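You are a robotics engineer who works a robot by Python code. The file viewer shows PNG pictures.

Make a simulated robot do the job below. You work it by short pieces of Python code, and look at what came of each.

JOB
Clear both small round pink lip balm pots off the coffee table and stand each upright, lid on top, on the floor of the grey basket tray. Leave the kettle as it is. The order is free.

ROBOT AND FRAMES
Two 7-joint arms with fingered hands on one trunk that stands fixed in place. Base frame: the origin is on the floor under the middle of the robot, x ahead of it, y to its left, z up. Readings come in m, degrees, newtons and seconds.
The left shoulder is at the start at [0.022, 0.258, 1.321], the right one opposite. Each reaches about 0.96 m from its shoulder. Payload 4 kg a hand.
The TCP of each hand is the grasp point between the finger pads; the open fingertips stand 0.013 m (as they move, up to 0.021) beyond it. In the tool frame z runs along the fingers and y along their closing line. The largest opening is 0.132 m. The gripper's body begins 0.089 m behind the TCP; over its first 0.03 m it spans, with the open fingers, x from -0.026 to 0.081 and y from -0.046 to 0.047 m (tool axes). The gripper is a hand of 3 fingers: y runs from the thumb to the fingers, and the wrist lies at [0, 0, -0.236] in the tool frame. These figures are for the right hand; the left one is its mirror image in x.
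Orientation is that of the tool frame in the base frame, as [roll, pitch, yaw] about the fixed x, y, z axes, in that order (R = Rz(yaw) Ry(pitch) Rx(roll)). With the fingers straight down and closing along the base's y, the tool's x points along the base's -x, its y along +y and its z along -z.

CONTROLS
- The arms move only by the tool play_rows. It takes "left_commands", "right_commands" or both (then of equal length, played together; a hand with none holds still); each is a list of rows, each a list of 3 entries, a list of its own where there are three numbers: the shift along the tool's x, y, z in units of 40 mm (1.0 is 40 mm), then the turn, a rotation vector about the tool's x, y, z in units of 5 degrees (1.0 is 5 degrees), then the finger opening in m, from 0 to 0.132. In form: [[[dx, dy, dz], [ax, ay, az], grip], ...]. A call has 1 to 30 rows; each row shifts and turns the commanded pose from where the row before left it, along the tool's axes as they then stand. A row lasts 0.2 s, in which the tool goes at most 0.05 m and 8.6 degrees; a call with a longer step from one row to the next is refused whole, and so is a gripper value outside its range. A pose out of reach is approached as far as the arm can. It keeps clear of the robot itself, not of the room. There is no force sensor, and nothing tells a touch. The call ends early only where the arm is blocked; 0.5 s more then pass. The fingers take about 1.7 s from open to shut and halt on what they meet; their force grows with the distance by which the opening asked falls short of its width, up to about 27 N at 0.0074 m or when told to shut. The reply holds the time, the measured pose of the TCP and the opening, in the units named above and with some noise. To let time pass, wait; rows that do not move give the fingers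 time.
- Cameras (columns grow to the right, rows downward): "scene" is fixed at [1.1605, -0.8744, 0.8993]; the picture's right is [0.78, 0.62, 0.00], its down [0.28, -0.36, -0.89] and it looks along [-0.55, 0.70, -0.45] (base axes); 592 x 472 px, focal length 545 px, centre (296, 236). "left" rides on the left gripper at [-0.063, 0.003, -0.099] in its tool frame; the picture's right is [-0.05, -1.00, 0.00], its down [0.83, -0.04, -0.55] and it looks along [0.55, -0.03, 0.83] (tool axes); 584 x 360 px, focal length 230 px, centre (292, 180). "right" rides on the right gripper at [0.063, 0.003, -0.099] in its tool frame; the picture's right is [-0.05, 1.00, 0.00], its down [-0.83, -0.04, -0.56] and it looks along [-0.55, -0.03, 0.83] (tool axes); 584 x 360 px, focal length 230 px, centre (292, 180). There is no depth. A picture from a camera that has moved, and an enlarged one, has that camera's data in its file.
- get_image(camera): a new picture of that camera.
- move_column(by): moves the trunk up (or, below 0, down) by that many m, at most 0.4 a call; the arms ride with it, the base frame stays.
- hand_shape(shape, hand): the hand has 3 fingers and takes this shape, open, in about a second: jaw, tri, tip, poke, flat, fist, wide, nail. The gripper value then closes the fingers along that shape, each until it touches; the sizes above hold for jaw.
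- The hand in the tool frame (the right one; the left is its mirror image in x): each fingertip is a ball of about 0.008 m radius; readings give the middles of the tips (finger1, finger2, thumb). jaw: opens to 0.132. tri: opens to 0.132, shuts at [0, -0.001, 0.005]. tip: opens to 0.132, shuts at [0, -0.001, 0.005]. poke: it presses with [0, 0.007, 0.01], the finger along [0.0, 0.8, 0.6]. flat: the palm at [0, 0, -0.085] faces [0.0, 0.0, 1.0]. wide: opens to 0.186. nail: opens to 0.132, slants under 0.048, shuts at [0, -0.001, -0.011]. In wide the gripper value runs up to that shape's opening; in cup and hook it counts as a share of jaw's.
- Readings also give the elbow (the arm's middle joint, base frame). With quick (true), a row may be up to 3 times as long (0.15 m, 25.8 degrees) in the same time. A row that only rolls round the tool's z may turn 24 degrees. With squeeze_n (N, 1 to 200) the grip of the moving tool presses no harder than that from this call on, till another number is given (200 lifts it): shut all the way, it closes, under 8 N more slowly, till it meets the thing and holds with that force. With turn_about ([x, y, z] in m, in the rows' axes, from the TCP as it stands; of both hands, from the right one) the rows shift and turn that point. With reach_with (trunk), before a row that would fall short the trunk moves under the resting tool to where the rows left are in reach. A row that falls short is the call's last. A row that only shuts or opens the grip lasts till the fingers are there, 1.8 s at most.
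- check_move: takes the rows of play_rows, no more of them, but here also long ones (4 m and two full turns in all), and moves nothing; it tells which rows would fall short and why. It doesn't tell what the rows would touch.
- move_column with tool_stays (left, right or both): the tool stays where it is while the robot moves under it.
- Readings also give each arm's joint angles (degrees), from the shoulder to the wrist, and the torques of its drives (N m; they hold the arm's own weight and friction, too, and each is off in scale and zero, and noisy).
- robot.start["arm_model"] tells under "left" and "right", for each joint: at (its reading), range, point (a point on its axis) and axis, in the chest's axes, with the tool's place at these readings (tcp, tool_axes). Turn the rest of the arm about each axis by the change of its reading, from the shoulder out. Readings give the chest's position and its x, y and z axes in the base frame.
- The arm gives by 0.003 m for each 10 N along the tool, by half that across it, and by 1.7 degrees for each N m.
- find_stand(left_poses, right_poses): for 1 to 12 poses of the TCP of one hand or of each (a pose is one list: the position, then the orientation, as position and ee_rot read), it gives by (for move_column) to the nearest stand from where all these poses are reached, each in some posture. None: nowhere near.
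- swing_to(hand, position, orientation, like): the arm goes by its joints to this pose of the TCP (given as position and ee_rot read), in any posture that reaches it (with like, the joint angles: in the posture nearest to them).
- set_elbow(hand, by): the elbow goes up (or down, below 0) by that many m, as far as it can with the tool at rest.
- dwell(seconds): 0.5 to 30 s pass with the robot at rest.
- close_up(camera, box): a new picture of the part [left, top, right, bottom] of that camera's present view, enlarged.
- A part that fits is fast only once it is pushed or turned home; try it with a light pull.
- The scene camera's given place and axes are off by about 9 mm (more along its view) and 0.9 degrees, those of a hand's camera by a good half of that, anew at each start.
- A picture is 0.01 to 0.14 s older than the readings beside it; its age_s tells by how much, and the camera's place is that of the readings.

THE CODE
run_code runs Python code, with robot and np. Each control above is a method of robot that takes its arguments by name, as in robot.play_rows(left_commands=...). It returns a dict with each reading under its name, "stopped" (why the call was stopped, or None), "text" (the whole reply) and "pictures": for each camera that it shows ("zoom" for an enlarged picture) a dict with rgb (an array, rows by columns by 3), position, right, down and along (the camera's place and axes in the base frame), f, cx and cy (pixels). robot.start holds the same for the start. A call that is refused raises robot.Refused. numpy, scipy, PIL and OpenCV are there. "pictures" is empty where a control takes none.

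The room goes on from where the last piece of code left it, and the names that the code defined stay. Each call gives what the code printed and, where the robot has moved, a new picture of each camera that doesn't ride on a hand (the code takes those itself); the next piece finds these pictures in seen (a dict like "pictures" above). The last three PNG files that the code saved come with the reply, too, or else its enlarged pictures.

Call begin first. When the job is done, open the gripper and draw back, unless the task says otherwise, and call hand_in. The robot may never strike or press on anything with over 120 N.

Request:
begin()

```text
The code runs in /workdir/runs/start0.
clock: 0.0
left_position: [0.3393, -0.0078, 0.7263]
left_ee_rot: [179.9, -0.1, 180.0]
left_finger_gap: 0.1317
left_shape: jaw
left_fingertips: [[-0.0116, 0.074, 0.0049], [0.0126, 0.0735, 0.0055], [0.0001, -0.0749, 0.0043]]
left_joint angles: [-1.8, -5.8, -43.2, 90.5, -6.8, -91.6, 132.9]
left_joint torques: [7.55, -8.67, -2.03, 9.17, -0.87, -0.04, -0.1]
left_elbow: [0.0238, 0.203, 0.9861]
right_position: [0.3898, -0.4268, 0.6739]
right_ee_rot: [179.9, -0.1, -180.0]
right_finger_gap: 0.132
right_shape: jaw
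right_fingertips: [[0.0127, 0.0742, 0.0053], [-0.0125, 0.0743, 0.0046], [-0.0004, -0.0753, 0.0036]]
right_joint angles: [2.2, 47.1, -33.8, 92.1, 41.2, -67.7, -64.1]
right_joint torques: [13.13, 12.14, 7.94, 5.74, -0.52, 0.08, 0.0]
right_elbow: [0.0487, -0.4965, 1.0774]
trunk travel left (down, up): [-0.347, 0.114]
chest position: [-0.0157, -0.0033, 1.3213]
chest axes: [[0.9993, -0.0001, -0.0366], [0.0002, 1.0, 0.0018], [0.0366, -0.0018, 0.9993]]
at 0 s; pictures: scene
```

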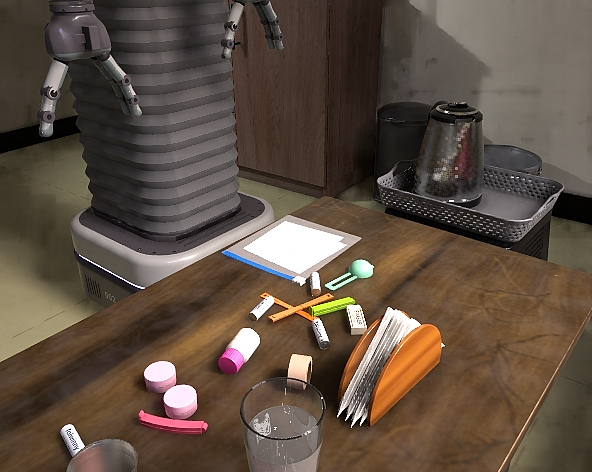

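```python
import numpy as np, json
from PIL import Image
print(robot.start.keys())
print(robot.start['arm_model'])
def save(p,name):
    Image.fromarray(p['rgb']).save(name)
for c in ['left','right']:
    r=robot.get_image(camera=c)
    p=r['pictures'][c]
    save(p,c+'.png')
    print({k:v for k,v in p.items() if k!='rgb'})
p=robot.start['pictures']['scene']; print({k:v for k,v in p.items() if k!='rgb'})
r=robot.close_up(camera='scene',box=[360,80,580,260])
save(r['pictures']['zoom'],'z.png')
```

```text
dict_keys(['stopped', 'text', 'clock', 'left_position', 'left_ee_rot', 'left_finger_gap', 'left_shape', 'left_fingertips', 'left_joint angles', 'left_joint torques', 'left_elbow', 'right_position', 'right_ee_rot', 'right_finger_gap', 'right_shape', 'right_fingertips', 'right_joint angles', 'right_joint torques', 'right_elbow', 'trunk travel left (down, up)', 'chest position', 'chest axes', 'pictures', 'arm_model'])
{'left': {'at': [-1.75, -5.78, -43.19, 90.48, -6.76, -91.64, 132.85], 'range': [[-66.0, 170.0], [-23.0, 147.0], [-147.0, 147.0], [2.0, 144.0], [-164.0, 164.0], [-115.0, 115.0], [-172.0, 172.0]], 'point': [[0.0382, 0.1871, 0.0005], [0.0382, 0.2606, 0.0004], [0.0353, 0.2501, -0.101], [0.0514, 0.2043, -0.3358], [0.1377, 0.1198, -0.3603], [0.3671, -0.0046, -0.3443], [0.3691, -0.0048, -0.3993]], 'axis': [[-0.0001, -1.0, 0.0018], [0.9996, -0.0001, -0.0293], [0.0291, 0.1026, 0.9943], [-0.6821, -0.7251, 0.0948], [-0.7309, 0.6801, -0.0572], [-0.68, -0.7328, -0.0228], [-0.0366, 0.0028, 0.9993]], 'slides': [False, False, False, False, False, False, False], 'tcp': [0.3758, -0.0053, -0.5805], 'tool_axes': [[-0.9993, 0.0004, -0.0366], [0.0006, 1.0, -0.0028], [0.0366, -0.0028, -0.9993]]}, 'right': {'at': [2.18, 47.12, -33.76, 92.08, 41.24, -67.68, -64.05], 'range': [[-66.0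, 170.0], [-23.0, 147.0], [-147.0, 147.0], [2.0, 144.0], [-164.0, 164.0], [-115.0, 115.0], [-172.0, 172.0]], 'point': [[0.0382, -0.1822, 0.0012], [0.0382, -0.2558, 0.0013], [0.0409, -0.3305, -0.0678], [0.074, -0.4931, -0.241], [0.1765, -0.4677, -0.3045], [0.419, -0.424, -0.392], [0.421, -0.4242, -0.4469]], 'axis': [[-0.0001, -1.0, 0.0018], [-0.9992, 0.0, -0.0393], [0.0267, -0.734, -0.6787], [0.5314, -0.5646, 0.6316], [0.8452, 0.4038, -0.3501], [0.4374, -0.8991, 0.0188], [0.0368, -0.003, -0.9993]], 'slides': [False, False, False, False, False, False, False], 'tcp': [0.4277, -0.4247, -0.6281], 'tool_axes': [[-0.9993, -0.0002, -0.0368], [-0.0001, 1.0, -0.003], [0.0368, -0.003, -0.9993]]}}
{'position': array([ 0.4019, -0.0044,  0.8245]), 'right': array([ 0.0498, -0.9988, -0.0015]), 'down': array([-0.8298, -0.0422,  0.5565]), 'along': array([-0.5558, -0.0265, -0.8309]), 'f': 230.2, 'cx': 292.0, 'cy': 180.0, 'age_s': 0.117}
{'position': array([ 0.3261, -0.4238,  0.7742]), 'right': array([5.290e-02, 9.986e-01, 3.000e-04]), 'down': array([ 0.8313, -0.0442,  0.554 ]), 'along': array([ 0.5532, -0.0291, -0.8326]), 'f': 230.2, 'cx': 292.0, 'cy': 180.0, 'age_s': 0.119}
{'position': array([ 1.1605, -0.8744,  0.8993]), 'right': array([0.7824, 0.6228, 0.    ]), 'down': array([ 0.2826, -0.3551, -0.8911]), 'along': array([-0.5549,  0.6972, -0.4538]), 'f': 545.1, 'cx': 296.0, 'cy': 236.0, 'age_s': 0.114}
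at 0 s; pictures: left.png, right.png, z.png
```

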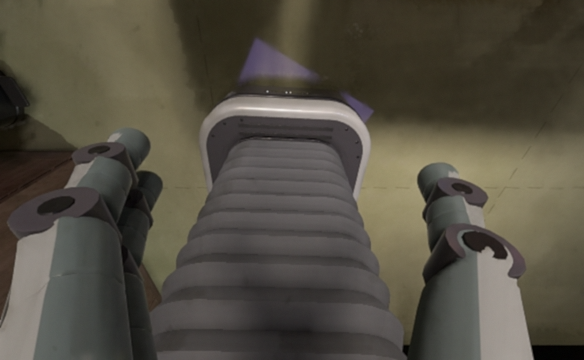

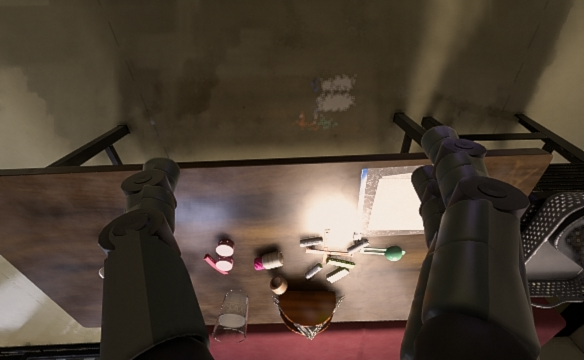

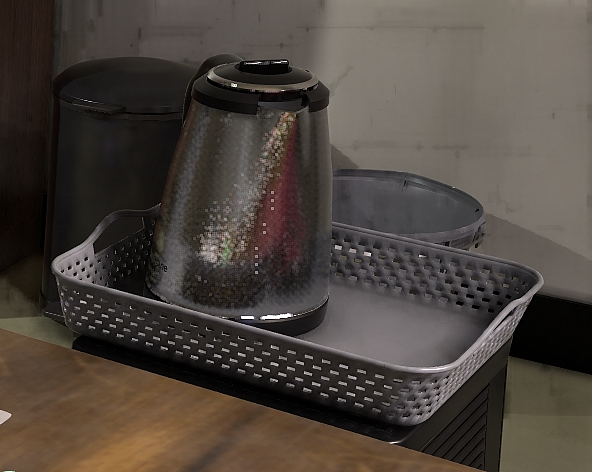

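```python
from scipy.spatial.transform import Rotation as Rot
def ray(p,u,v):
    d=p['along']+p['right']*(u-p['cx'])/p['f']+p['down']*(v-p['cy'])/p['f']
    return np.array(p['position']), d/np.linalg.norm(d)
def tri(*obs):
    A=np.zeros((3,3));b=np.zeros(3);rs=[]
    for p,u,v in obs:
        o,d=ray(p,u,v);M=np.eye(3)-np.outer(d,d);A+=M;b+=M@o;rs.append((o,M))
    x=np.linalg.solve(A,b)
    return x.round(4),[round(float(np.linalg.norm(M@(x-o))),4) for o,M in rs]
def onz(p,u,v,z):
    o,d=ray(p,u,v);return (o+d*(z-o[2])/d[2]).round(4)
def proj(p,X):
    d=np.array(X)-p['position'];z=d@p['along']
    return np.array([p['cx']+p['f']*(d@p['right'])/z,p['cy']+p['f']*(d@p['down'])/z]).round(1)
S0=robot.start['pictures']['scene']
R0=robot.get_image(camera='right')['pictures']['right']
zs=robot.close_up(camera='scene',box=[120,340,230,440])['pictures']['zoom']
zr=robot.close_up(camera='right',box=[180,220,300,300])['pictures']['zoom']
save(zs,'zs.png');save(zr,'zr.png')
print(tri((S0,159,371),(R0,225,249)),tri((S0,181,396),(R0,224,265)))
print(tri((S0,362,268),(R0,395,254)))
```

```text
(array([ 0.708 , -0.5799,  0.4533]), [0.0051, 0.0051]) (array([ 0.7615, -0.5927,  0.4535]), [0.0062, 0.0062])
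(array([ 0.7635, -0.2104,  0.4428]), [0.0083, 0.0083])
at 0 s; pictures: zs.png, zr.png
```

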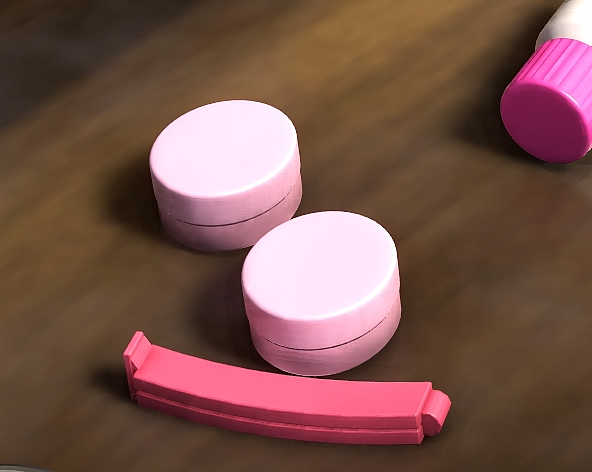

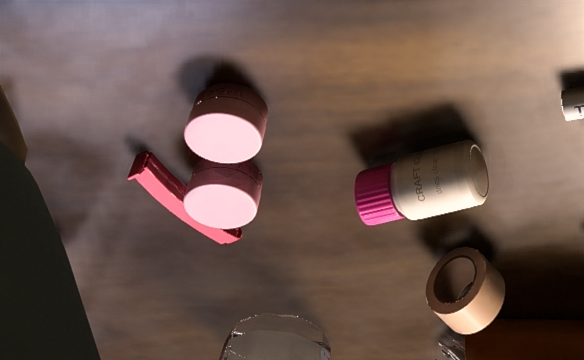

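```python
zr=robot.close_up(camera='right',box=[464,150,584,330])['pictures']['zoom']
save(zr,'zr.png')
for z in [0.35,0.4,0.45,0.5]:
    print(z,[onz(S0,*uv,z).tolist() for uv in [(378,180),(513,223),(564,185),(415,160)]])
print(onz(S0,326,196,0.43),onz(S0,592,273,0.43))
for poses in [[[0.708,-0.58,0.445,180,0,180],[0.762,-0.593,0.445,180,0,180]],[[0.7,0.25,0.42,180,0,180]],[[0.7,0.25,0.42,180,0,-135]]]:
    try: print(robot.find_stand(right_poses=poses)['text'])
    except Exception as e: print(e)
```

```text
0.35 [[0.4535, 0.3802, 0.35], [0.8428, 0.3366, 0.35], [0.8689, 0.6628, 0.35], [0.4546, 0.5968, 0.35]]
0.4 [[0.5179, 0.266, 0.4], [0.8717, 0.2264, 0.4], [0.8954, 0.5229, 0.4], [0.5189, 0.4629, 0.4]]
0.45 [[0.5822, 0.1518, 0.45], [0.9006, 0.1161, 0.45], [0.922, 0.3829, 0.45], [0.5831, 0.329, 0.45]]
0.5 [[0.6466, 0.0376, 0.5], [0.9296, 0.0059, 0.5], [0.9485, 0.243, 0.5], [0.6474, 0.1951, 0.5]]
[0.517  0.0409 0.43  ] [1.0593 0.0484 0.43  ]
by: None
by: None
by: None
at 0 s; pictures: scene, zr.png
```

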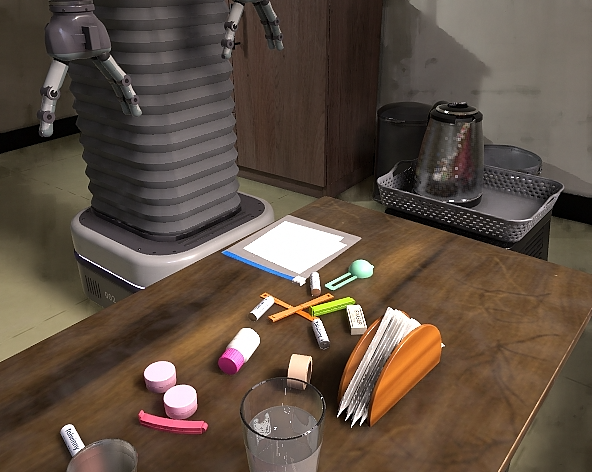

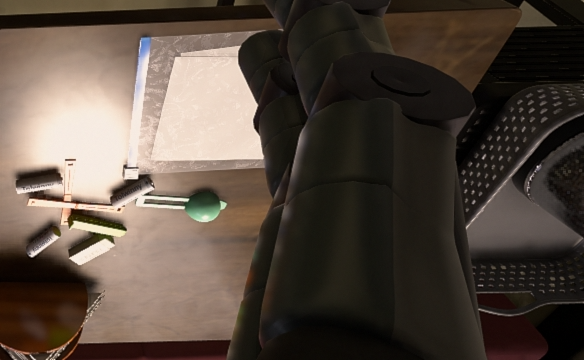

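```python
def Rtool(heading,tilt,hand='right',spin=0):
    # fingers point down, tilted by `tilt` toward heading (deg). tool x points backwards/down (camera of right hand is behind)
    R=Rot.from_euler('z',heading,degrees=True)*Rot.from_euler('y',-tilt,degrees=True)*Rot.from_euler('xyz',[180,0,180],degrees=True)*Rot.from_euler('z',spin,degrees=True)
    return R
def eul(R): return R.as_euler('xyz',degrees=True).round(2).tolist()
print(Rtool(0,30).as_matrix().round(2))
def fs(hand,p,R):
    try:
        r=robot.find_stand(**{hand+'_poses':[list(p)+eul(R)]})
        return r.get('by')
    except Exception as e: return str(e)
for name,hand,p,h in [('potA','right',[0.708,-0.58,0.445],-25),('potB','right',[0.762,-0.593,0.445],-25),('bask','right',[0.76,0.3,0.39],35),('baskL','left',[0.78,0.33,0.39],5),('midL','left',[0.6,-0.2,0.445],-35),('midR','right',[0.6,-0.2,0.445],0)]:
    print(name,[(t,fs(hand,p,Rtool(h,t))) for t in [0,10,20,30,45,60]])
```

```text
[[-0.87  0.    0.5 ]
 [ 0.    1.    0.  ]
 [-0.5   0.   -0.87]]
potA [(0, None), (10, -0.3), (20, -0.3), (30, -0.3), (45, -0.3), (60, -0.3)]
potB [(0, None), (10, None), (20, None), (30, -0.3), (45, -0.3), (60, -0.3)]
bask [(0, None), (10, None), (20, None), (30, None), (45, None), (60, None)]
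baskL [(0, None), (10, None), (20, -0.3), (30, -0.3), (45, -0.3), (60, -0.3)]
midL [(0, None), (10, -0.3), (20, -0.3), (30, -0.3), (45, -0.3), (60, -0.3)]
midR [(0, -0.3), (10, -0.3), (20, -0.3), (30, -0.3), (45, -0.3), (60, -0.3)]
at 0 s; pictures: scene
```

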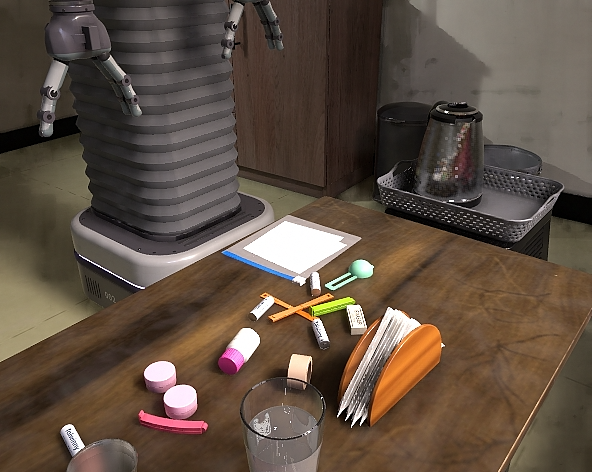

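```python
state={}
def upd(r):
    for k,v in r.items():
        if k not in('pictures','text'): state[k]=v
    return r
upd(robot.start)
def pose(h):
    return np.array(state[h+'_position'],float),Rot.from_euler('xyz',state[h+'_ee_rot'],degrees=True)
grip={'left':0.132,'right':0.132}
def mkrows(p0,R0,p1,R1,g,step=0.03,astep=6,n=None):
    p1=np.array(p1,float)
    rv=(R0.inv()*R1).as_rotvec()
    if n is None: n=max(1,int(np.ceil(max(np.linalg.norm(p1-p0)/step,np.degrees(np.linalg.norm(rv))/astep))))
    rows=[];R=R0
    for i in range(n):
        d=R.inv().apply((p1-p0)/n)
        rows.append([(d/0.04).tolist(),(np.degrees(rv/n)/5).tolist(),float(g)])
        R=R*Rot.from_rotvec(rv/n)
    return rows
def show(h):
    print(h,state[h+'_position'],state[h+'_ee_rot'],'gap',state[h+'_finger_gap'],'q',state[h+'_joint angles'],'elb',state[h+'_elbow'],'chest',state['chest position'],'t',state['clock'])
def chk(h,p1,R1=None):
    p0,R0=pose(h)
    if R1 is None:R1=R0
    rows=mkrows(p0,R0,p1,R1,grip[h],0.045,8)
    if len(rows)>30: rows=mkrows(p0,R0,p1,R1,grip[h],n=30)
    r=robot.check_move(**{h+'_commands':rows}); print(r['text']); return r
def go(h,p1,R1=None,g=None,step=0.03,astep=6,quiet=False,**kw):
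    p0,R0=pose(h)
    if R1 is None:R1=R0
    if g is not None: grip[h]=g
    rows=mkrows(p0,R0,p1,R1,grip[h],step,astep)
    for i in range(0,len(rows),30):
        r=upd(robot.play_rows(**{h+'_commands':rows[i:i+30]},**kw))
        if r['stopped']:
            print('STOPPED',r['stopped']);break
    if not quiet: show(h)
    return r
def pic(c,name=None):
    r=robot.get_image(camera=c);upd(r);p=r['pictures'][c]
    if name: save(p,name)
    return p
def zoom(c,box,name=None):
    p=robot.close_up(camera=c,box=[int(b) for b in box])['pictures']['zoom']
    if name: save(p,name)
    return p
chk('left',[0.45,0.15,0.85],Rtool(0,25))
chk('left',[0.62,0.30,0.85],Rtool(0,45))
```

```text
every row is in reach
left fingertips at the last pose, as now bent (base frame): [[0.462, 0.225, 0.851], [0.44, 0.225, 0.841], [0.45, 0.076, 0.847]]
every row is in reach
left fingertips at the last pose, as now bent (base frame): [[0.631, 0.375, 0.856], [0.614, 0.375, 0.839], [0.622, 0.226, 0.848]]
at 0 s; pictures: scene
```

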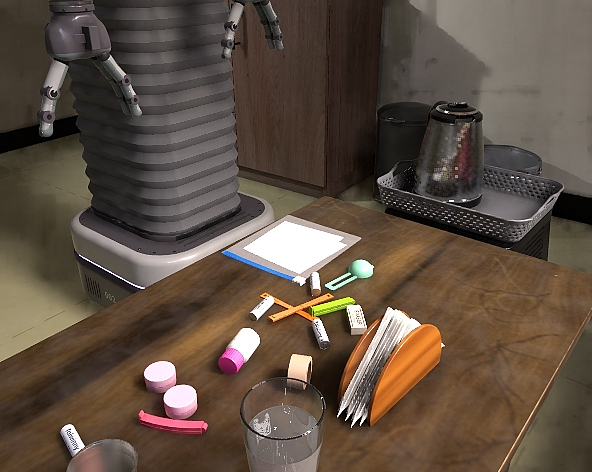

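```python
go('left',[0.62,0.30,0.85],Rtool(0,45),step=0.04)
L1=pic('left','l1.png')
zl=zoom('left',[180,60,420,260],'zl.png')
```

```text
left [0.6185, 0.301, 0.8502] [180.0, 44.8, 179.7] gap 0.1317 q [6.5, 20.5, -19.8, 97.1, 2.4, -52.6, 116.5] elb [0.0771, 0.368, 1.0021] chest [-0.0162, -0.0007, 1.3209] t 3.4
at 3 s; pictures: scene, l1.png, zl.png
```

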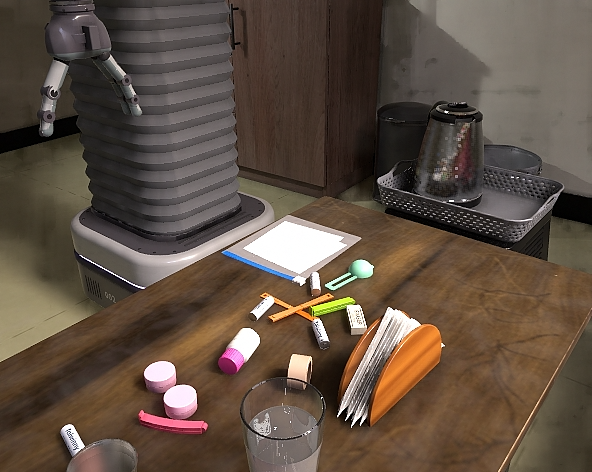

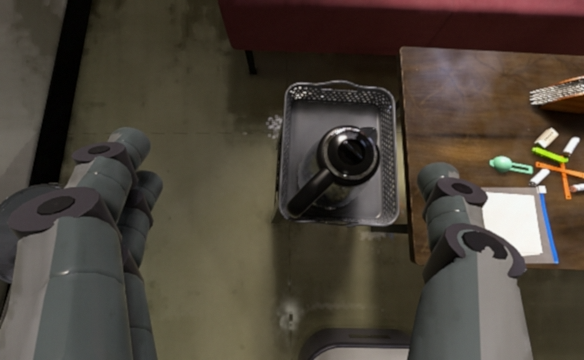

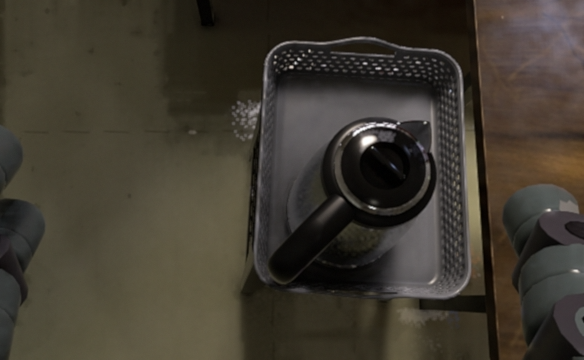

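```python
zl1=zl
go('left',[0.78,0.30,0.82],Rtool(0,45),step=0.04)
L2=pic('left','l2.png')
zl2=zoom('left',[200,110,460,340],'zl2.png')
zs2=zoom('scene',[360,80,580,260],'zs2.png')
print({k:v for k,v in zl2.items() if k!='rgb'})
```

```text
left [0.7812, 0.3013, 0.8209] [179.9, 45.4, -179.7] gap 0.1317 q [36.6, 10.6, -25.7, 51.3, 7.5, -37.1, 111.5] elb [0.2375, 0.3062, 1.0606] chest [-0.0153, -0.0008, 1.3224] t 5.0
{'position': array([0.7539, 0.3032, 0.935 ]), 'right': array([ 0.0406, -0.9985,  0.0368]), 'down': array([-0.9784, -0.0472, -0.2014]), 'along': array([ 0.2028, -0.0278, -0.9788]), 'f': 360.3, 'cx': 232.5, 'cy': 109.6, 'age_s': 0.112}
at 5 s; pictures: scene, l2.png, zl2.png, zs2.png
```

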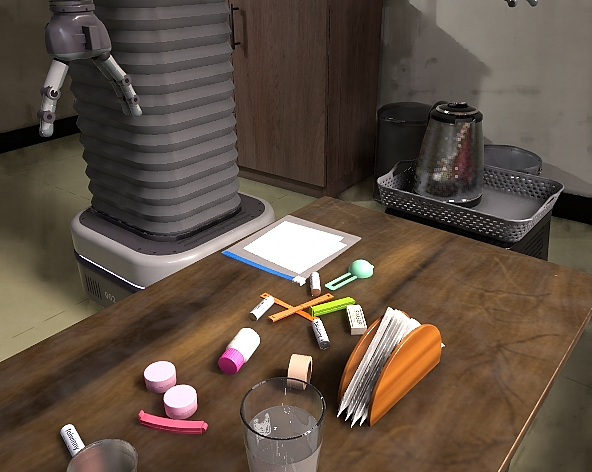

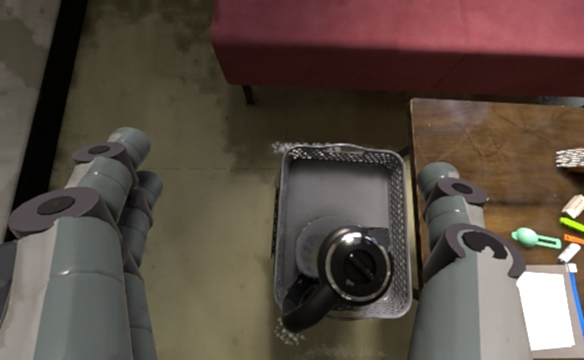

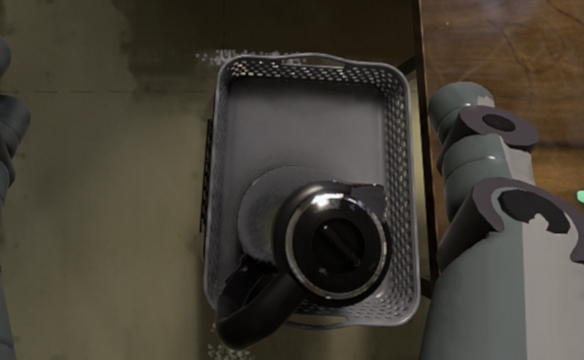

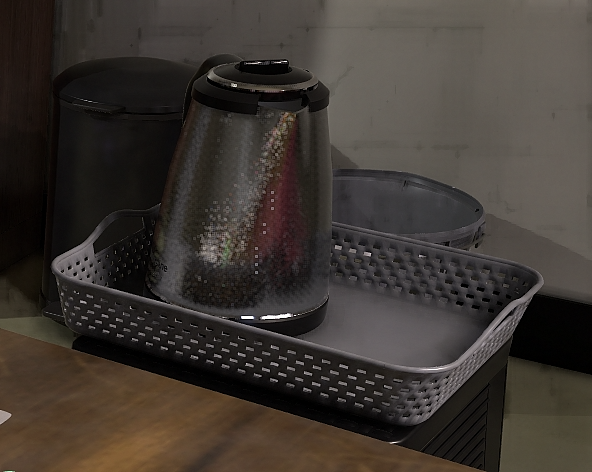

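```python
print('kettle knob',tri((zl1,383,163),(zl2,340,243),(zs2,265,63)))
print('far-right corner',tri((zl1,456,58),(zl2,402,72),(zs2,445,370)))
print('far-left corner',tri((zl1,273,48),(zl2,224,63),(zs2,540,274)))
print('near-right corner',tri((zl1,464,290),(zl2,413,318),(zs2,54,265)))
print('spout',tri((zl1,430,122),(zl2,383,186),(zs2,304,93)))
print('far handle',tri((zl1,365,39),(zl2,316,55)))
print('table corner',tri((L1,401,47),(L2,411,98)))
for z in [0.38,0.39,0.40,0.41,0.42,0.43,0.44]:
    print(z,'kettle base far',onz(zl2,296,167,z),'left',onz(zl2,238,222,z),'scene',onz(zs2,327,318,z),onz(zs2,250,337,z),'floor corners',onz(zl2,232,85,z),onz(zl2,380,90,z), 'scene floor back',onz(zs2,400,295,z))
```

```text
kettle knob (array([0.7142, 0.2064, 0.6323]), [0.0064, 0.004, 0.0098])
far-right corner (array([0.9201, 0.0634, 0.477 ]), [0.0095, 0.0081, 0.0173])
far-left corner (array([0.9218, 0.305 , 0.4714]), [0.0066, 0.0079, 0.0141])
near-right corner (array([0.6145, 0.0726, 0.4835]), [0.0066, 0.0044, 0.0109])
spout (array([0.7609, 0.1633, 0.6235]), [0.0103, 0.0033, 0.0135])
far handle (array([0.9273, 0.1821, 0.483 ]), [0.0002, 0.0002])
table corner (array([1.0823e+00, 3.0000e-04, 4.2580e-01]), [0.0005, 0.0005])
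0.38 kettle base far [0.7838 0.1864 0.38  ] left [0.6996 0.2724 0.38  ] scene [0.76   0.3449 0.38  ] [0.7229 0.261  0.38  ] floor corners [0.9089 0.2899 0.38  ] [0.9127 0.0504 0.38  ] scene floor back [0.7931 0.4415 0.38  ]
0.39 kettle base far [0.7832 0.1885 0.39  ] left [0.7006 0.273  0.39  ] scene [0.7677 0.3214 0.39  ] [0.7313 0.2391 0.39  ] floor corners [0.9061 0.2901 0.39  ] [0.9099 0.0549 0.39  ] scene floor back [0.8001 0.4162 0.39  ]
0.4 kettle base far [0.7827 0.1907 0.4   ] left [0.7016 0.2735 0.4   ] scene [0.7754 0.298  0.4   ] [0.7397 0.2173 0.4   ] floor corners [0.9033 0.2903 0.4   ] [0.907  0.0595 0.4   ] scene floor back [0.8072 0.3909 0.4   ]
0.41 kettle base far [0.7822 0.1928 0.41  ] left [0.7026 0.2741 0.41  ] scene [0.7832 0.2745 0.41  ] [0.7481 0.1954 0.41  ] floor corners [0.9005 0.2906 0.41  ] [0.9041 0.0641 0.41  ] scene floor back [0.8143 0.3655 0.41  ]
0.42 kettle base far [0.7816 0.1949 0.42  ] left [0.7035 0.2746 0.42  ] scene [0.7909 0.251  0.42  ] [0.7566 0.1735 0.42  ] floor corners [0.8977 0.2908 0.42  ] [0.9013 0.0686 0.42  ] scene floor back [0.8214 0.3402 0.42  ]
0.43 kettle base far [0.7811 0.197  0.43  ] left [0.7045 0.2752 0.43  ] scene [0.7986 0.2275 0.43  ] [0.765  0.1517 0.43  ] floor corners [0.8949 0.2911 0.43  ] [0.8984 0.0732 0.43  ] scene floor back [0.8285 0.3148 0.43  ]
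0.44 kettle base far [0.7806 0.1991 0.44  ] left [0.7055 0.2757 0.44  ] scene [0.8063 0.204  0.44  ] [0.7734 0.1298 0.44  ] floor corners [0.8921 0.2913 0.44  ] [0.8955 0.0777 0.44  ] scene floor back [0.8355 0.2895 0.44  ]
at 5 s; pictures: none, as the robot has not moved
```

```python
go('left',[0.58,0.33,0.80],Rtool(0,35),step=0.04)
go('right',[0.45,-0.45,0.72],Rtool(-10,10,spin=80),step=0.04,astep=8)
go('right',[0.55,-0.48,0.72],Rtool(-20,30,spin=180),step=0.04,astep=8)
r=upd(robot.move_column(by=-0.2,tool_stays='both'));print(r['text'])
```

```text
left [0.5787, 0.3303, 0.8017] [-179.7, 35.1, -179.8] gap 0.1317 q [4.4, 23.6, -18.8, 96.1, 9.9, -57.4, 113.6] elb [0.0641, 0.3862, 1.0067] chest [-0.0162, 0.0003, 1.3213] t 6.7
right [0.45, -0.4498, 0.7229] [170.4, 2.0, 89.9] gap 0.132 q [-1.9, 31.1, -10.7, 92.6, 25.9, -73.7, 11.3] elb [0.0328, -0.4269, 1.0276] chest [-0.0168, -0.0004, 1.3218] t 10.2
right [0.5498, -0.4793, 0.7202] [-179.7, -30.1, -20.1] gap 0.132 q [11.4, -1.0, 19.4, 76.3, -4.3, -54.7, 91.4] elb [0.1064, -0.2621, 0.9892] chest [-0.0159, 0.0013, 1.3223] t 13.5
clock: 17.1
left_position: [0.5786, 0.3288, 0.8019]
left_ee_rot: [-179.7, 35.3, -179.8]
left_finger_gap: 0.1317
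left_shape: jaw
left_fingertips: [[-0.0116, 0.074, 0.0049], [0.0126, 0.0735, 0.0055], [0.0001, -0.0749, 0.0043]]
left_joint angles: [14.3, 31.5, -9.0, 132.5, 19.4, -89.8, 117.0]
left_joint torques: [9.13, 5.08, 4.17, 7.45, -0.94, 0.48, -0.09]
left_elbow: [0.1245, 0.4344, 0.8107]
right_position: [0.5486, -0.4798, 0.7223]
right_ee_rot: [-179.7, -30.2, -19.8]
right_finger_gap: 0.132
right_shape: jaw
right_fingertips: [[0.0127, 0.0742, 0.0053], [-0.0125, 0.0743, 0.0046], [-0.0004, -0.0753, 0.0036]]
right_joint angles: [17.7, -1.2, 19.6, 118.0, -1.8, -90.3, 89.2]
right_joint torques: [13.7, 3.97, 0.14, 8.13, -0.53, 0.45, -0.07]
right_elbow: [0.141, -0.2577, 0.765]
trunk travel left (down, up): [-0.147, 0.314]
chest position: [0.0573, -0.0004, 1.112]
chest axes: [[0.9677, -0.0001, -0.2521], [0.0, 1.0, -0.0002], [0.2521, 0.0002, 0.9677]]
at 17 s; pictures: scene
```

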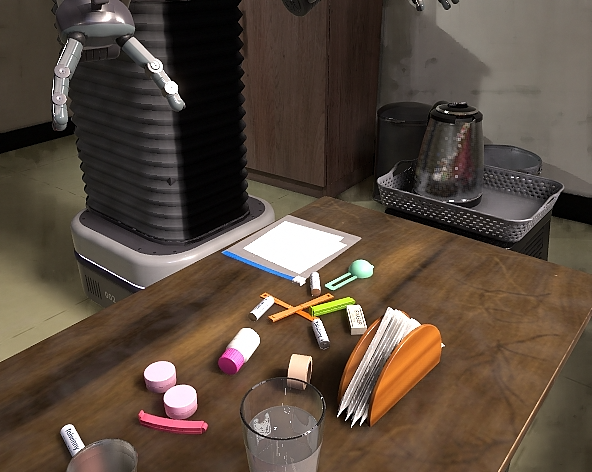

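```python
go('left',[0.74,0.36,0.78],Rtool(0,45),step=0.04)
go('right',[0.68,-0.54,0.65],Rtool(-20,35,spin=180),step=0.04,astep=8)
r=upd(robot.move_column(by=-0.145,tool_stays='both'));print(r['text'])
R1=pic('right','r1.png')
L3=pic('left','l3.png')
```

```text
left [0.7392, 0.3598, 0.778] [179.9, 44.6, 179.6] gap 0.1317 q [32.3, 27.6, -14.9, 102.9, 17.8, -69.2, 110.1] elb [0.2157, 0.4102, 0.8213] chest [0.0585, -0.0002, 1.112] t 18.7
right [0.68, -0.541, 0.6495] [179.8, -35.1, -20.4] gap 0.132 q [32.0, 6.9, 18.5, 84.3, 0.1, -67.8, 91.1] elb [0.2226, -0.3077, 0.7916] chest [0.059, -0.0004, 1.1121] t 20.3
clock: 23.1
left_position: [0.7404, 0.3603, 0.7783]
left_ee_rot: [179.8, 44.7, 179.5]
left_finger_gap: 0.1317
left_shape: jaw
left_fingertips: [[-0.0116, 0.074, 0.0049], [0.0126, 0.0735, 0.0055], [0.0001, -0.0749, 0.0043]]
left_joint angles: [56.1, 33.2, -6.9, 126.6, 28.7, -98.9, 114.1]
left_joint torques: [14.25, 5.75, 4.64, 5.51, -0.86, 0.64, -0.15]
left_elbow: [0.3266, 0.4413, 0.6689]
right_position: [0.6809, -0.5433, 0.6518]
right_ee_rot: [179.9, -35.2, -20.4]
right_finger_gap: 0.132
right_shape: jaw
right_fingertips: [[0.0127, 0.0742, 0.0053], [-0.0125, 0.0743, 0.0046], [-0.0004, -0.0753, 0.0036]]
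right_joint angles: [47.9, 11.3, 20.9, 115.2, 4.9, -99.8, 90.9]
right_joint torques: [18.57, 8.03, 0.82, 7.26, -0.5, 0.55, -0.06]
right_elbow: [0.3011, -0.3376, 0.6064]
trunk travel left (down, up): [-0.002, 0.459]
chest position: [0.1474, -0.0004, 0.931]
chest axes: [[0.8579, 0.0, -0.5138], [0.0, 1.0, 0.0], [0.5138, 0.0, 0.8579]]
at 23 s; pictures: scene, r1.png, l3.png
```

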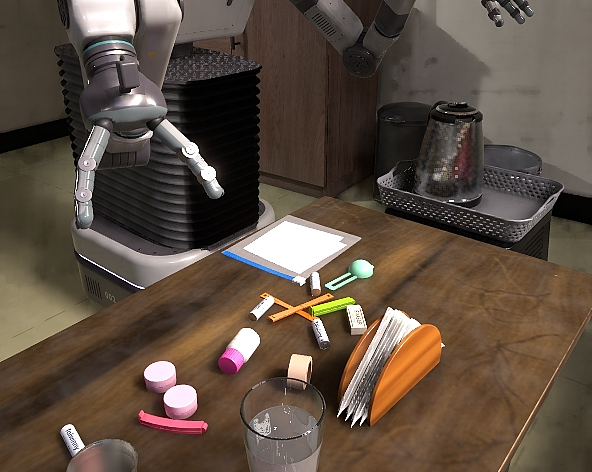

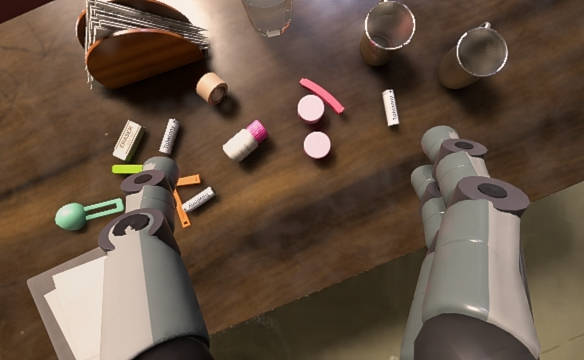

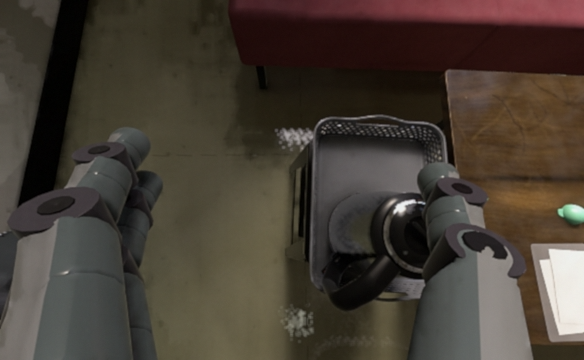

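```python
import cv2
views={'left':[],'right':[]}
def grab(h):
    p=pic(h); p['tcp']=pose(h); views[h].append(p); return p
R0['tcp']=(np.array(robot.start['right_position']),Rot.from_euler('xyz',robot.start['right_ee_rot'],degrees=True))
views['right'].append(R0)
grab('right')
for p,R in [([0.66,-0.46,0.60],Rtool(-50,30,spin=180)),([0.62,-0.62,0.60],Rtool(10,35,spin=180)),([0.72,-0.58,0.62],Rtool(-20,12,spin=180)),([0.70,-0.57,0.56],Rtool(-15,25,spin=180))]:
    go('right',p,R,step=0.03,astep=6)
    robot.dwell(seconds=0.5)
    grab('right')
im=np.vstack([np.hstack([views['right'][i]['rgb'] for i in (2,3)]),np.hstack([views['right'][i]['rgb'] for i in (4,5)])])
Image.fromarray(im).save('m.png')
```

```text
right [0.6603, -0.4578, 0.5978] [180.0, -30.0, -49.7] gap 0.132 q [45.2, -1.8, 8.8, 113.1, -23.5, -101.9, 120.9] elb [0.2903, -0.2498, 0.5923] chest [0.1481, 0.0014, 0.9294] t 24.6
right [0.6176, -0.6204, 0.6002] [-180.0, -35.2, 9.9] gap 0.132 q [39.1, 22.2, 39.3, 108.2, 38.6, -100.1, 56.2] elb [0.245, -0.4058, 0.6121] chest [0.1476, -0.0007, 0.931] t 27.6
right [0.7206, -0.581, 0.6187] [179.9, -11.7, -19.9] gap 0.132 q [65.0, 24.9, 11.3, 84.4, 14.8, -111.2, 94.3] elb [0.3747, -0.4087, 0.675] chest [0.1473, -0.0009, 0.9295] t 29.9
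right [0.7002, -0.5704, 0.5594] [179.8, -25.2, -15.0] gap 0.132 q [46.9, 20.0, 17.7, 99.1, 15.2, -94.9, 89.6] elb [0.2954, -0.3838, 0.6175] chest [0.1469, -0.0009, 0.9296] t 31.3
at 32 s; pictures: scene, m.png
```

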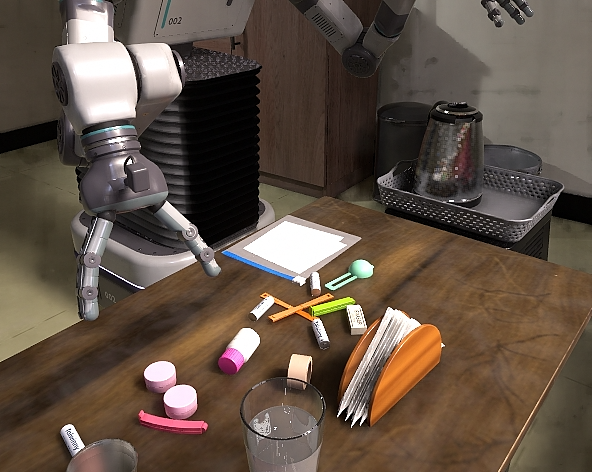

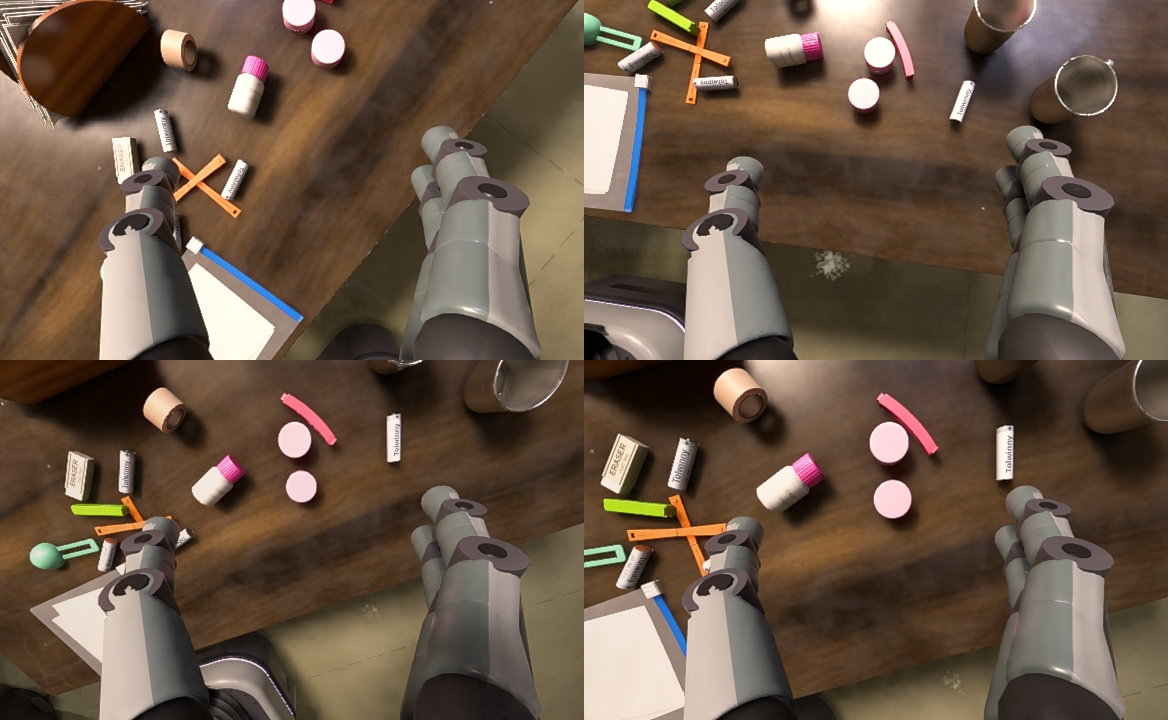

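```python
from scipy.optimize import least_squares
def rectify(p,z=0.435,x0=0.45,y0=-0.95,res=0.0007,W=1400,H=900):
    # top view: col -> y , row -> x
    us=np.array([[0,0],[W,0],[W,H],[0,H]],float)
    def w(u,v): return np.array([x0+v*res,y0+u*res,z])
    K=np.array([[p['f'],0,p['cx']],[0,p['f'],p['cy']],[0,0,1]])
    Rc=np.array([p['right'],p['down'],p['along']])
    Hm=K@Rc@np.column_stack([[0,res,0],[res,0,0],np.array([x0,y0,z])-p['position']])
    return cv2.warpPerspective(p['rgb'],Hm,(W,H),flags=cv2.WARP_INVERSE_MAP|cv2.INTER_CUBIC),Hm
def corr(p,x):
    q=dict(p);Rc=np.array([p['right'],p['down'],p['along']]).T
    Rn=Rc@Rot.from_rotvec(x[:3]).as_matrix()
    q['right'],q['down'],q['along']=Rn.T
    q['position']=np.array(p['position'])+Rc@x[3:6]
    return q
def matches(vs,**kw):
    sift=cv2.SIFT_create(3000,contrastThreshold=0.02);F=[]
    for p in vs:
        im,Hm=rectify(p,**kw);g=cv2.cvtColor(im,cv2.COLOR_RGB2GRAY)
        m=cv2.erode((g>0).astype(np.uint8),np.ones((15,15),np.uint8))
        k,d=sift.detectAndCompute(g,m);pt=np.array([a.pt for a in k])
        uv=(Hm@np.c_[pt,np.ones(len(pt))].T).T;uv=uv[:,:2]/uv[:,2:]+0.5
        F.append((pt,uv,d))
    M=[]
    for i in range(len(vs)):
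        for j in range(i+1,len(vs)):
            mm=cv2.BFMatcher().knnMatch(F[i][2],F[j][2],k=2);c=0
            for a,b in mm:
                if a.distance<0.7*b.distance and np.linalg.norm(F[i][0][a.queryIdx]-F[j][0][a.trainIdx])<35:
                    M.append((i,j,F[i][1][a.queryIdx],F[j][1][a.trainIdx]));c+=1
            print((i,j,c),end=' ')
    print();return M
def rays(p,uv):
    d=p['along']+np.outer((uv[:,0]-p['cx'])/p['f'],p['right'])+np.outer((uv[:,1]-p['cy'])/p['f'],p['down'])
    return d/np.linalg.norm(d,axis=1)[:,None]
def ba(vs,M):
    I=np.array([m[0] for m in M]);J=np.array([m[1] for m in M]);A=np.array([m[2] for m in M]);B=np.array([m[3] for m in M])
    def geo(x):
        o1=np.zeros((len(M),3));o2=o1.copy();d1=o1.copy();d2=o1.copy()
        for k,p in enumerate(vs):
            q=corr(p,x[:6]+x[6+6*k:12+6*k])
            o1[I==k]=q['position'];o2[J==k]=q['position']
            d1[I==k]=rays(q,A[I==k]);d2[J==k]=rays(q,B[J==k])
        return o1,o2,d1,d2
    def res(x):
        o1,o2,d1,d2=geo(x)
        n=np.cross(d1,d2);n/=np.linalg.norm(n,axis=1)[:,None]
        e=((o2-o1)*n).sum(1)/0.001
        e=np.sign(e)*np.sqrt(2*np.log1p(e*e/2))
        pr=np.r_[x[:3]/0.009,x[3:6]/0.004,(x[6:].reshape(-1,6)/np.array([.003]*3+[.0008]*3)).ravel()]
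        return np.r_[e,pr]
    s=least_squares(res,np.zeros(6+6*len(vs)),x_scale=0.003)
    cov=np.linalg.inv(s.jac.T@s.jac)
    print('rot deg',np.degrees(s.x[:3]).round(2),'t',s.x[3:6].round(4),'sd',np.degrees(np.sqrt(np.diag(cov))[:3]).round(2),np.sqrt(np.diag(cov))[3:6].round(4),'med',np.median(abs(s.fun[:len(M)])),'before',np.median(abs(res(s.x*0)[:len(M)])))
    o1,o2,d1,d2=geo(s.x)
    n=np.cross(d1,d2);t=(np.cross(o2-o1,d2)*n).sum(1)/(n*n).sum(1)
    return s.x,o1+d1*t[:,None]
vs=views['right']
M=matches(vs)
xr,P=ba(vs,M)
print(np.percentile(P[:,2],[5,25,50,75,95]))
def potc(p,u,v,r=30):
    im=p['rgb'].astype(float)
    c=im[int(v),int(u)]
    m=(np.abs(im-c).sum(2)<70).astype(np.uint8)
    m=cv2.morphologyEx(m,cv2.MORPH_OPEN,np.ones((5,5),np.uint8))
    n,l=cv2.connectedComponents(m);ys,xs=np.nonzero(l==l[int(v),int(u)])
    return xs.mean()+.5,ys.mean()+.5,np.sqrt(len(xs)/np.pi)
A_=[(225,249),(317,145),(328,47),(280,94),(301,127),(308,139)]
B_=[(224,265),(310,108),(298,12),(295,52),(294,80),(305,82)]
for nm,L in (('A',A_),('B',B_)):
    cs=[potc(vs[i],*L[i]) for i in range(6)];print(np.round(cs,1).tolist())
    print(nm,tri(*[(corr(vs[i],xr[:6]+xr[6+6*i:12+6*i]),cs[i][0],cs[i][1]) for i in range(6)]))
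    print(nm,'raw',tri(*[(vs[i],cs[i][0],cs[i][1]) for i in range(6)]))
```

```text
(0, 1, 0) (0, 2, 1) (0, 3, 0) (0, 4, 0) (0, 5, 2) (1, 2, 46) (1, 3, 31) (1, 4, 71) (1, 5, 53) (2, 3, 29) (2, 4, 15) (2, 5, 29) (3, 4, 26) (3, 5, 61) (4, 5, 94) 
rot deg [-0.15  0.06 -0.31] t [-0.0021 -0.0023 -0.0005] sd [0.24 0.2  0.28] [0.0014 0.0015 0.003 ] med 0.28457006700830345 before 0.8952454091407871
[0.43308993 0.43968104 0.44468834 0.44836445 0.46113589]
[[224.9, 250.7, 6.8], [317.1, 144.6, 12.8], [328.1, 46.4, 16.4], [279.8, 93.5, 15.0], [301.4, 126.6, 15.1], [308.6, 139.1, 18.5]]
A (array([ 0.7169, -0.5883,  0.4498]), [0.0022, 0.0005, 0.0015, 0.0018, 0.0007, 0.0002])
A raw (array([ 0.7151, -0.5891,  0.4496]), [0.0016, 0.0004, 0.0005, 0.0012, 0.0011, 0.0011])
[[223.9, 265.9, 6.1], [310.9, 107.7, 12.7], [298.7, 11.4, 14.8], [295.7, 52.2, 15.0], [294.7, 79.6, 16.7], [305.1, 82.2, 19.5]]
B (array([ 0.7674, -0.6001,  0.4498]), [0.0024, 0.0006, 0.0009, 0.0019, 0.0005, 0.0005])
B raw (array([ 0.7657, -0.6013,  0.4494]), [0.0007, 0.0007, 0.0025, 0.0016, 0.0011, 0.0014])
at 32 s; pictures: none, as the robot has not moved
```

```python
zoom('scene',[30,0,260,200],'zs.png')
def grabz(h,X,half=110):
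    p=pic(h);c=proj(p,X)
    w=half*584/360
    l=int(np.clip(c[0]-w,0,584-2*w));t=int(np.clip(c[1]-half,0,360-2*half))
    z=zoom(h,[l,t,l+2*w,t+2*half]);z['tcp']=pose(h);p['tcp']=pose(h);return p,z
LV=[];LZ=[]
for p,R in [([0.84,0.27,0.74],Rtool(0,35)),([0.86,0.14,0.74],Rtool(-20,35)),([0.85,0.36,0.70],Rtool(-50,35))]:
    chk('left',p,R)
```

```text
every row is in reach
left fingertips at the last pose, as now bent (base frame): [[0.851, 0.344, 0.743], [0.832, 0.344, 0.729], [0.841, 0.195, 0.737]]
every row is in reach
left fingertips at the last pose, as now bent (base frame): [[0.896, 0.206, 0.743], [0.877, 0.212, 0.729], [0.835, 0.069, 0.737]]
every row is in reach
left fingertips at the last pose, as now bent (base frame): [[0.914, 0.398, 0.703], [0.901, 0.413, 0.689], [0.793, 0.311, 0.697]]
at 32 s; pictures: scene, zs.png
```

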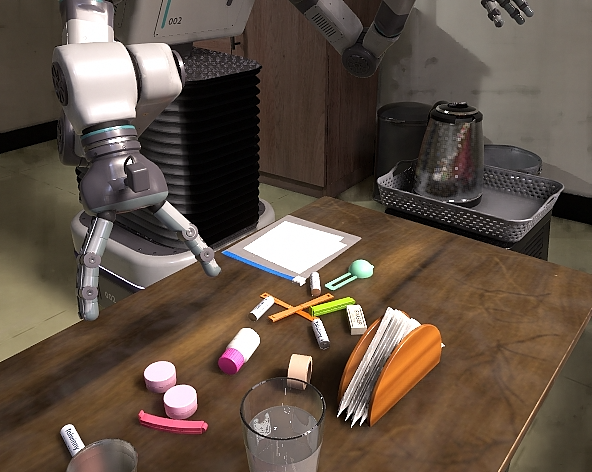

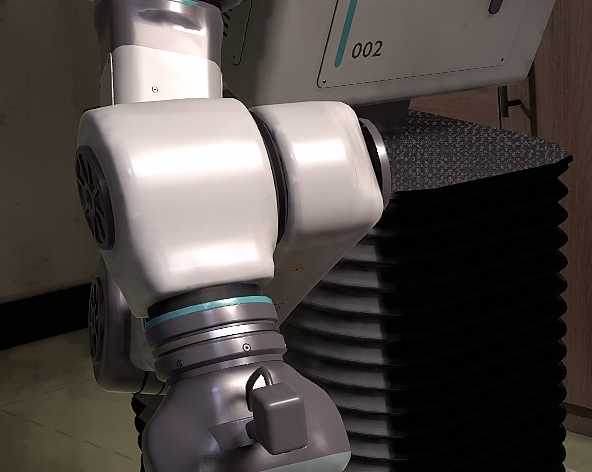

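```python
for p,R in [([0.84,0.30,0.74],Rtool(0,35)),([0.86,0.14,0.74],Rtool(-20,35)),([0.85,0.36,0.72],Rtool(-50,35)),([0.92,0.28,0.72],Rtool(-15,40))]:
    go('left',p,R);robot.dwell(seconds=0.5)
    a,b=grabz('left',[0.82,0.18,0.45],half=105);LV.append(a);LZ.append(b)
im=np.vstack([np.hstack([LZ[i]['rgb'] for i in (0,1)]),np.hstack([LZ[i]['rgb'] for i in (2,3)])])
Image.fromarray(im).save('m.png')
im=np.vstack([np.hstack([LV[i]['rgb'] for i in (0,1)]),np.hstack([LV[i]['rgb'] for i in (2,3)])])
Image.fromarray(im).save('m2.png')
```

```text
left [0.8373, 0.2994, 0.739] [179.8, 34.9, 179.6] gap 0.1317 q [73.6, 24.6, -22.2, 101.7, 26.0, -98.7, 115.0] elb [0.4115, 0.3887, 0.7003] chest [0.1472, -0.001, 0.9296] t 33.4
left [0.8624, 0.1412, 0.7387] [-179.8, 35.2, 160.7] gap 0.1317 q [80.6, 14.3, -32.0, 94.3, 30.2, -94.0, 107.7] elb [0.4489, 0.326, 0.7161] chest [0.148, -0.0009, 0.9306] t 35.6
left [0.8532, 0.3595, 0.724] [180.0, 35.1, 129.7] gap 0.1317 q [80.9, 33.4, -14.8, 81.9, 63.1, -96.0, 57.0] elb [0.4137, 0.4371, 0.7488] chest [0.1481, -0.0001, 0.9291] t 38.8
left [0.9186, 0.2809, 0.7193] [179.5, 39.9, 164.5] gap 0.1317 q [79.3, 22.2, -24.1, 85.3, 33.0, -82.3, 97.4] elb [0.4336, 0.3757, 0.7232] chest [0.1474, 0.0007, 0.9303] t 41.4
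at 42 s; pictures: scene, m.png, m2.png
```

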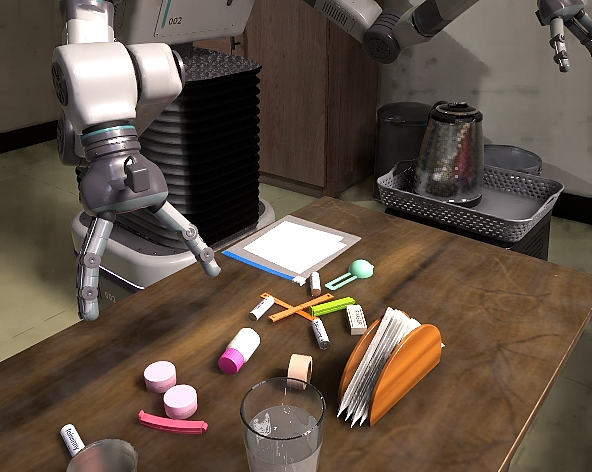

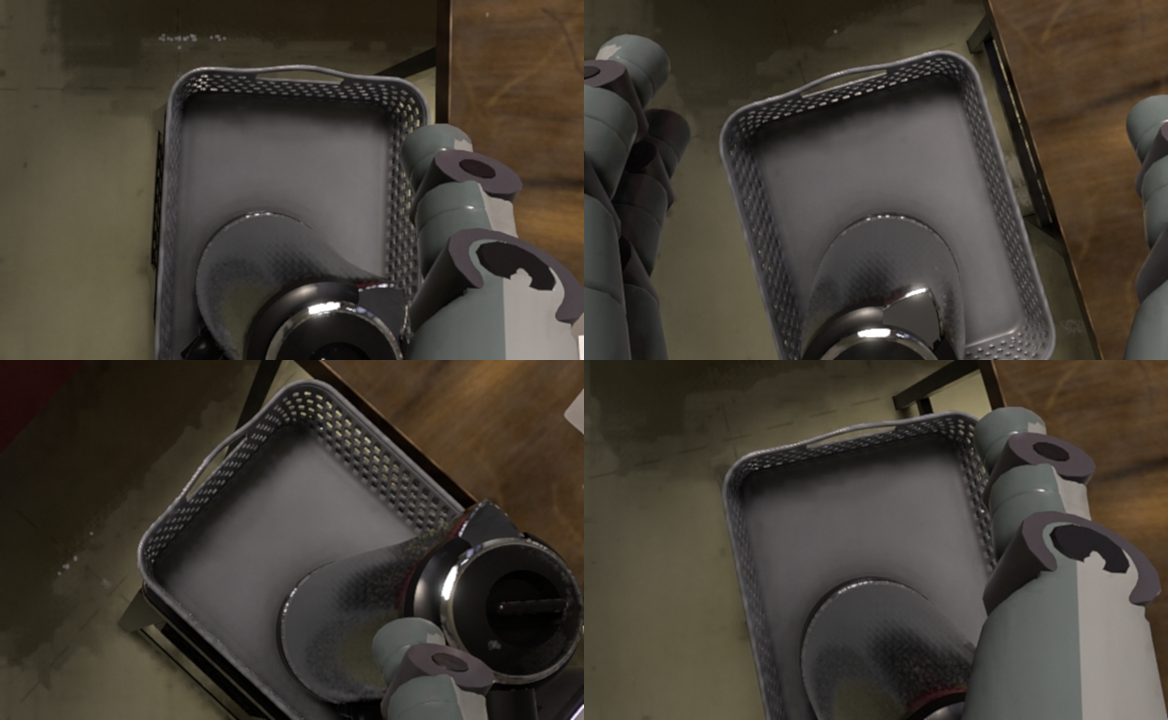

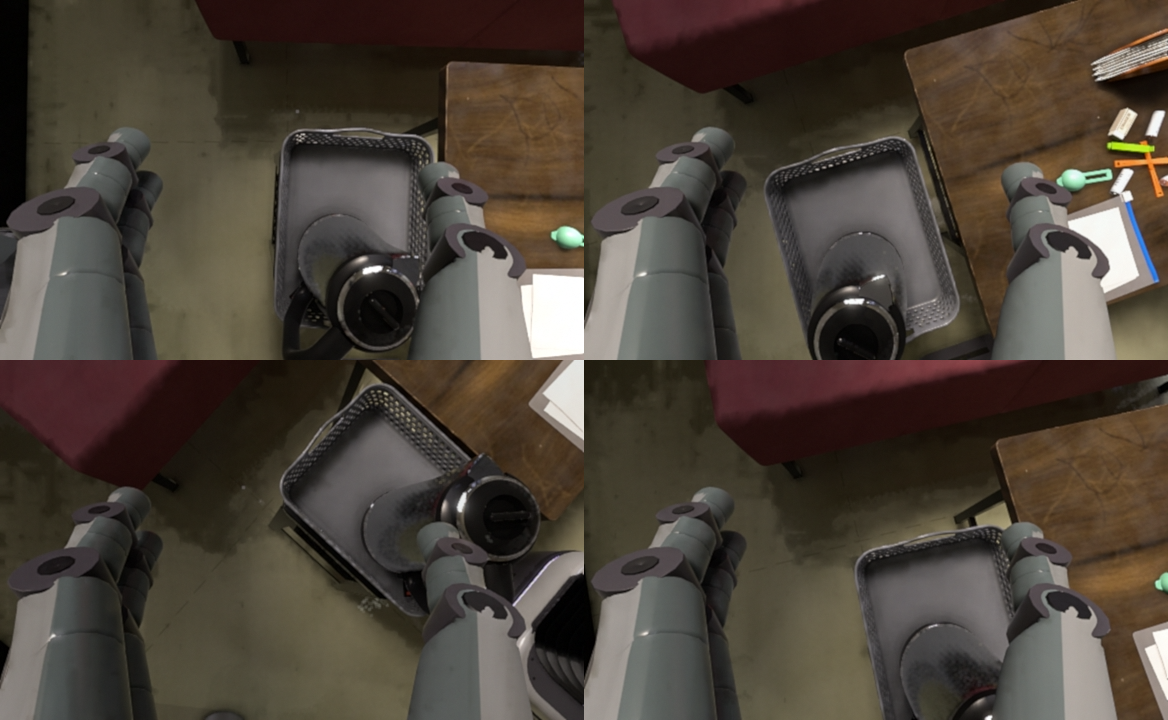

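```python
go('left',[0.86,0.14,0.76],Rtool(-20,35))
views['left']=[]
for p,R in [([0.80,-0.10,0.76],Rtool(-30,35)),([0.72,-0.16,0.70],Rtool(-60,35)),([0.80,-0.13,0.70],Rtool(5,30)),([0.74,-0.10,0.68],Rtool(-25,15))]:
    go('left',p,R);robot.dwell(seconds=0.5);grab('left')
im=np.vstack([np.hstack([views['left'][i]['rgb'] for i in (0,1)]),np.hstack([views['left'][i]['rgb'] for i in (2,3)])])
Image.fromarray(im).save('m.png')
```

```text
left [0.8595, 0.1398, 0.7601] [-179.6, 35.0, 160.3] gap 0.1317 q [82.1, 13.1, -30.7, 94.6, 30.4, -96.8, 107.3] elb [0.4516, 0.3199, 0.7245] chest [0.1476, 0.0004, 0.93] t 43.7
left [0.8019, -0.0997, 0.76] [179.9, 35.3, 149.9] gap 0.1317 q [86.5, -5.8, -46.3, 87.5, 24.8, -94.9, 116.5] elb [0.466, 0.2024, 0.7414] chest [0.1482, -0.0024, 0.9291] t 46.1
left [0.7191, -0.1607, 0.7016] [-179.7, 35.0, 120.6] gap 0.1317 q [78.9, -3.3, -49.8, 95.5, 37.7, -89.9, 95.7] elb [0.4408, 0.2157, 0.7035] chest [0.1478, -0.0025, 0.9296] t 48.6
left [0.8003, -0.1317, 0.6984] [179.6, 29.8, -175.3] gap 0.1317 q [87.4, -19.0, -51.7, 66.2, 8.6, -99.0, 148.7] elb [0.4485, 0.1236, 0.7578] chest [0.1462, -0.0023, 0.9315] t 51.7
left [0.7409, -0.0982, 0.68] [-180.0, 15.4, 154.4] gap 0.1317 q [85.8, -7.1, -51.6, 83.6, 33.2, -107.5, 125.4] elb [0.46, 0.1899, 0.7369] chest [0.1474, -0.0022, 0.9304] t 53.7
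at 54 s; pictures: scene, m.png
```

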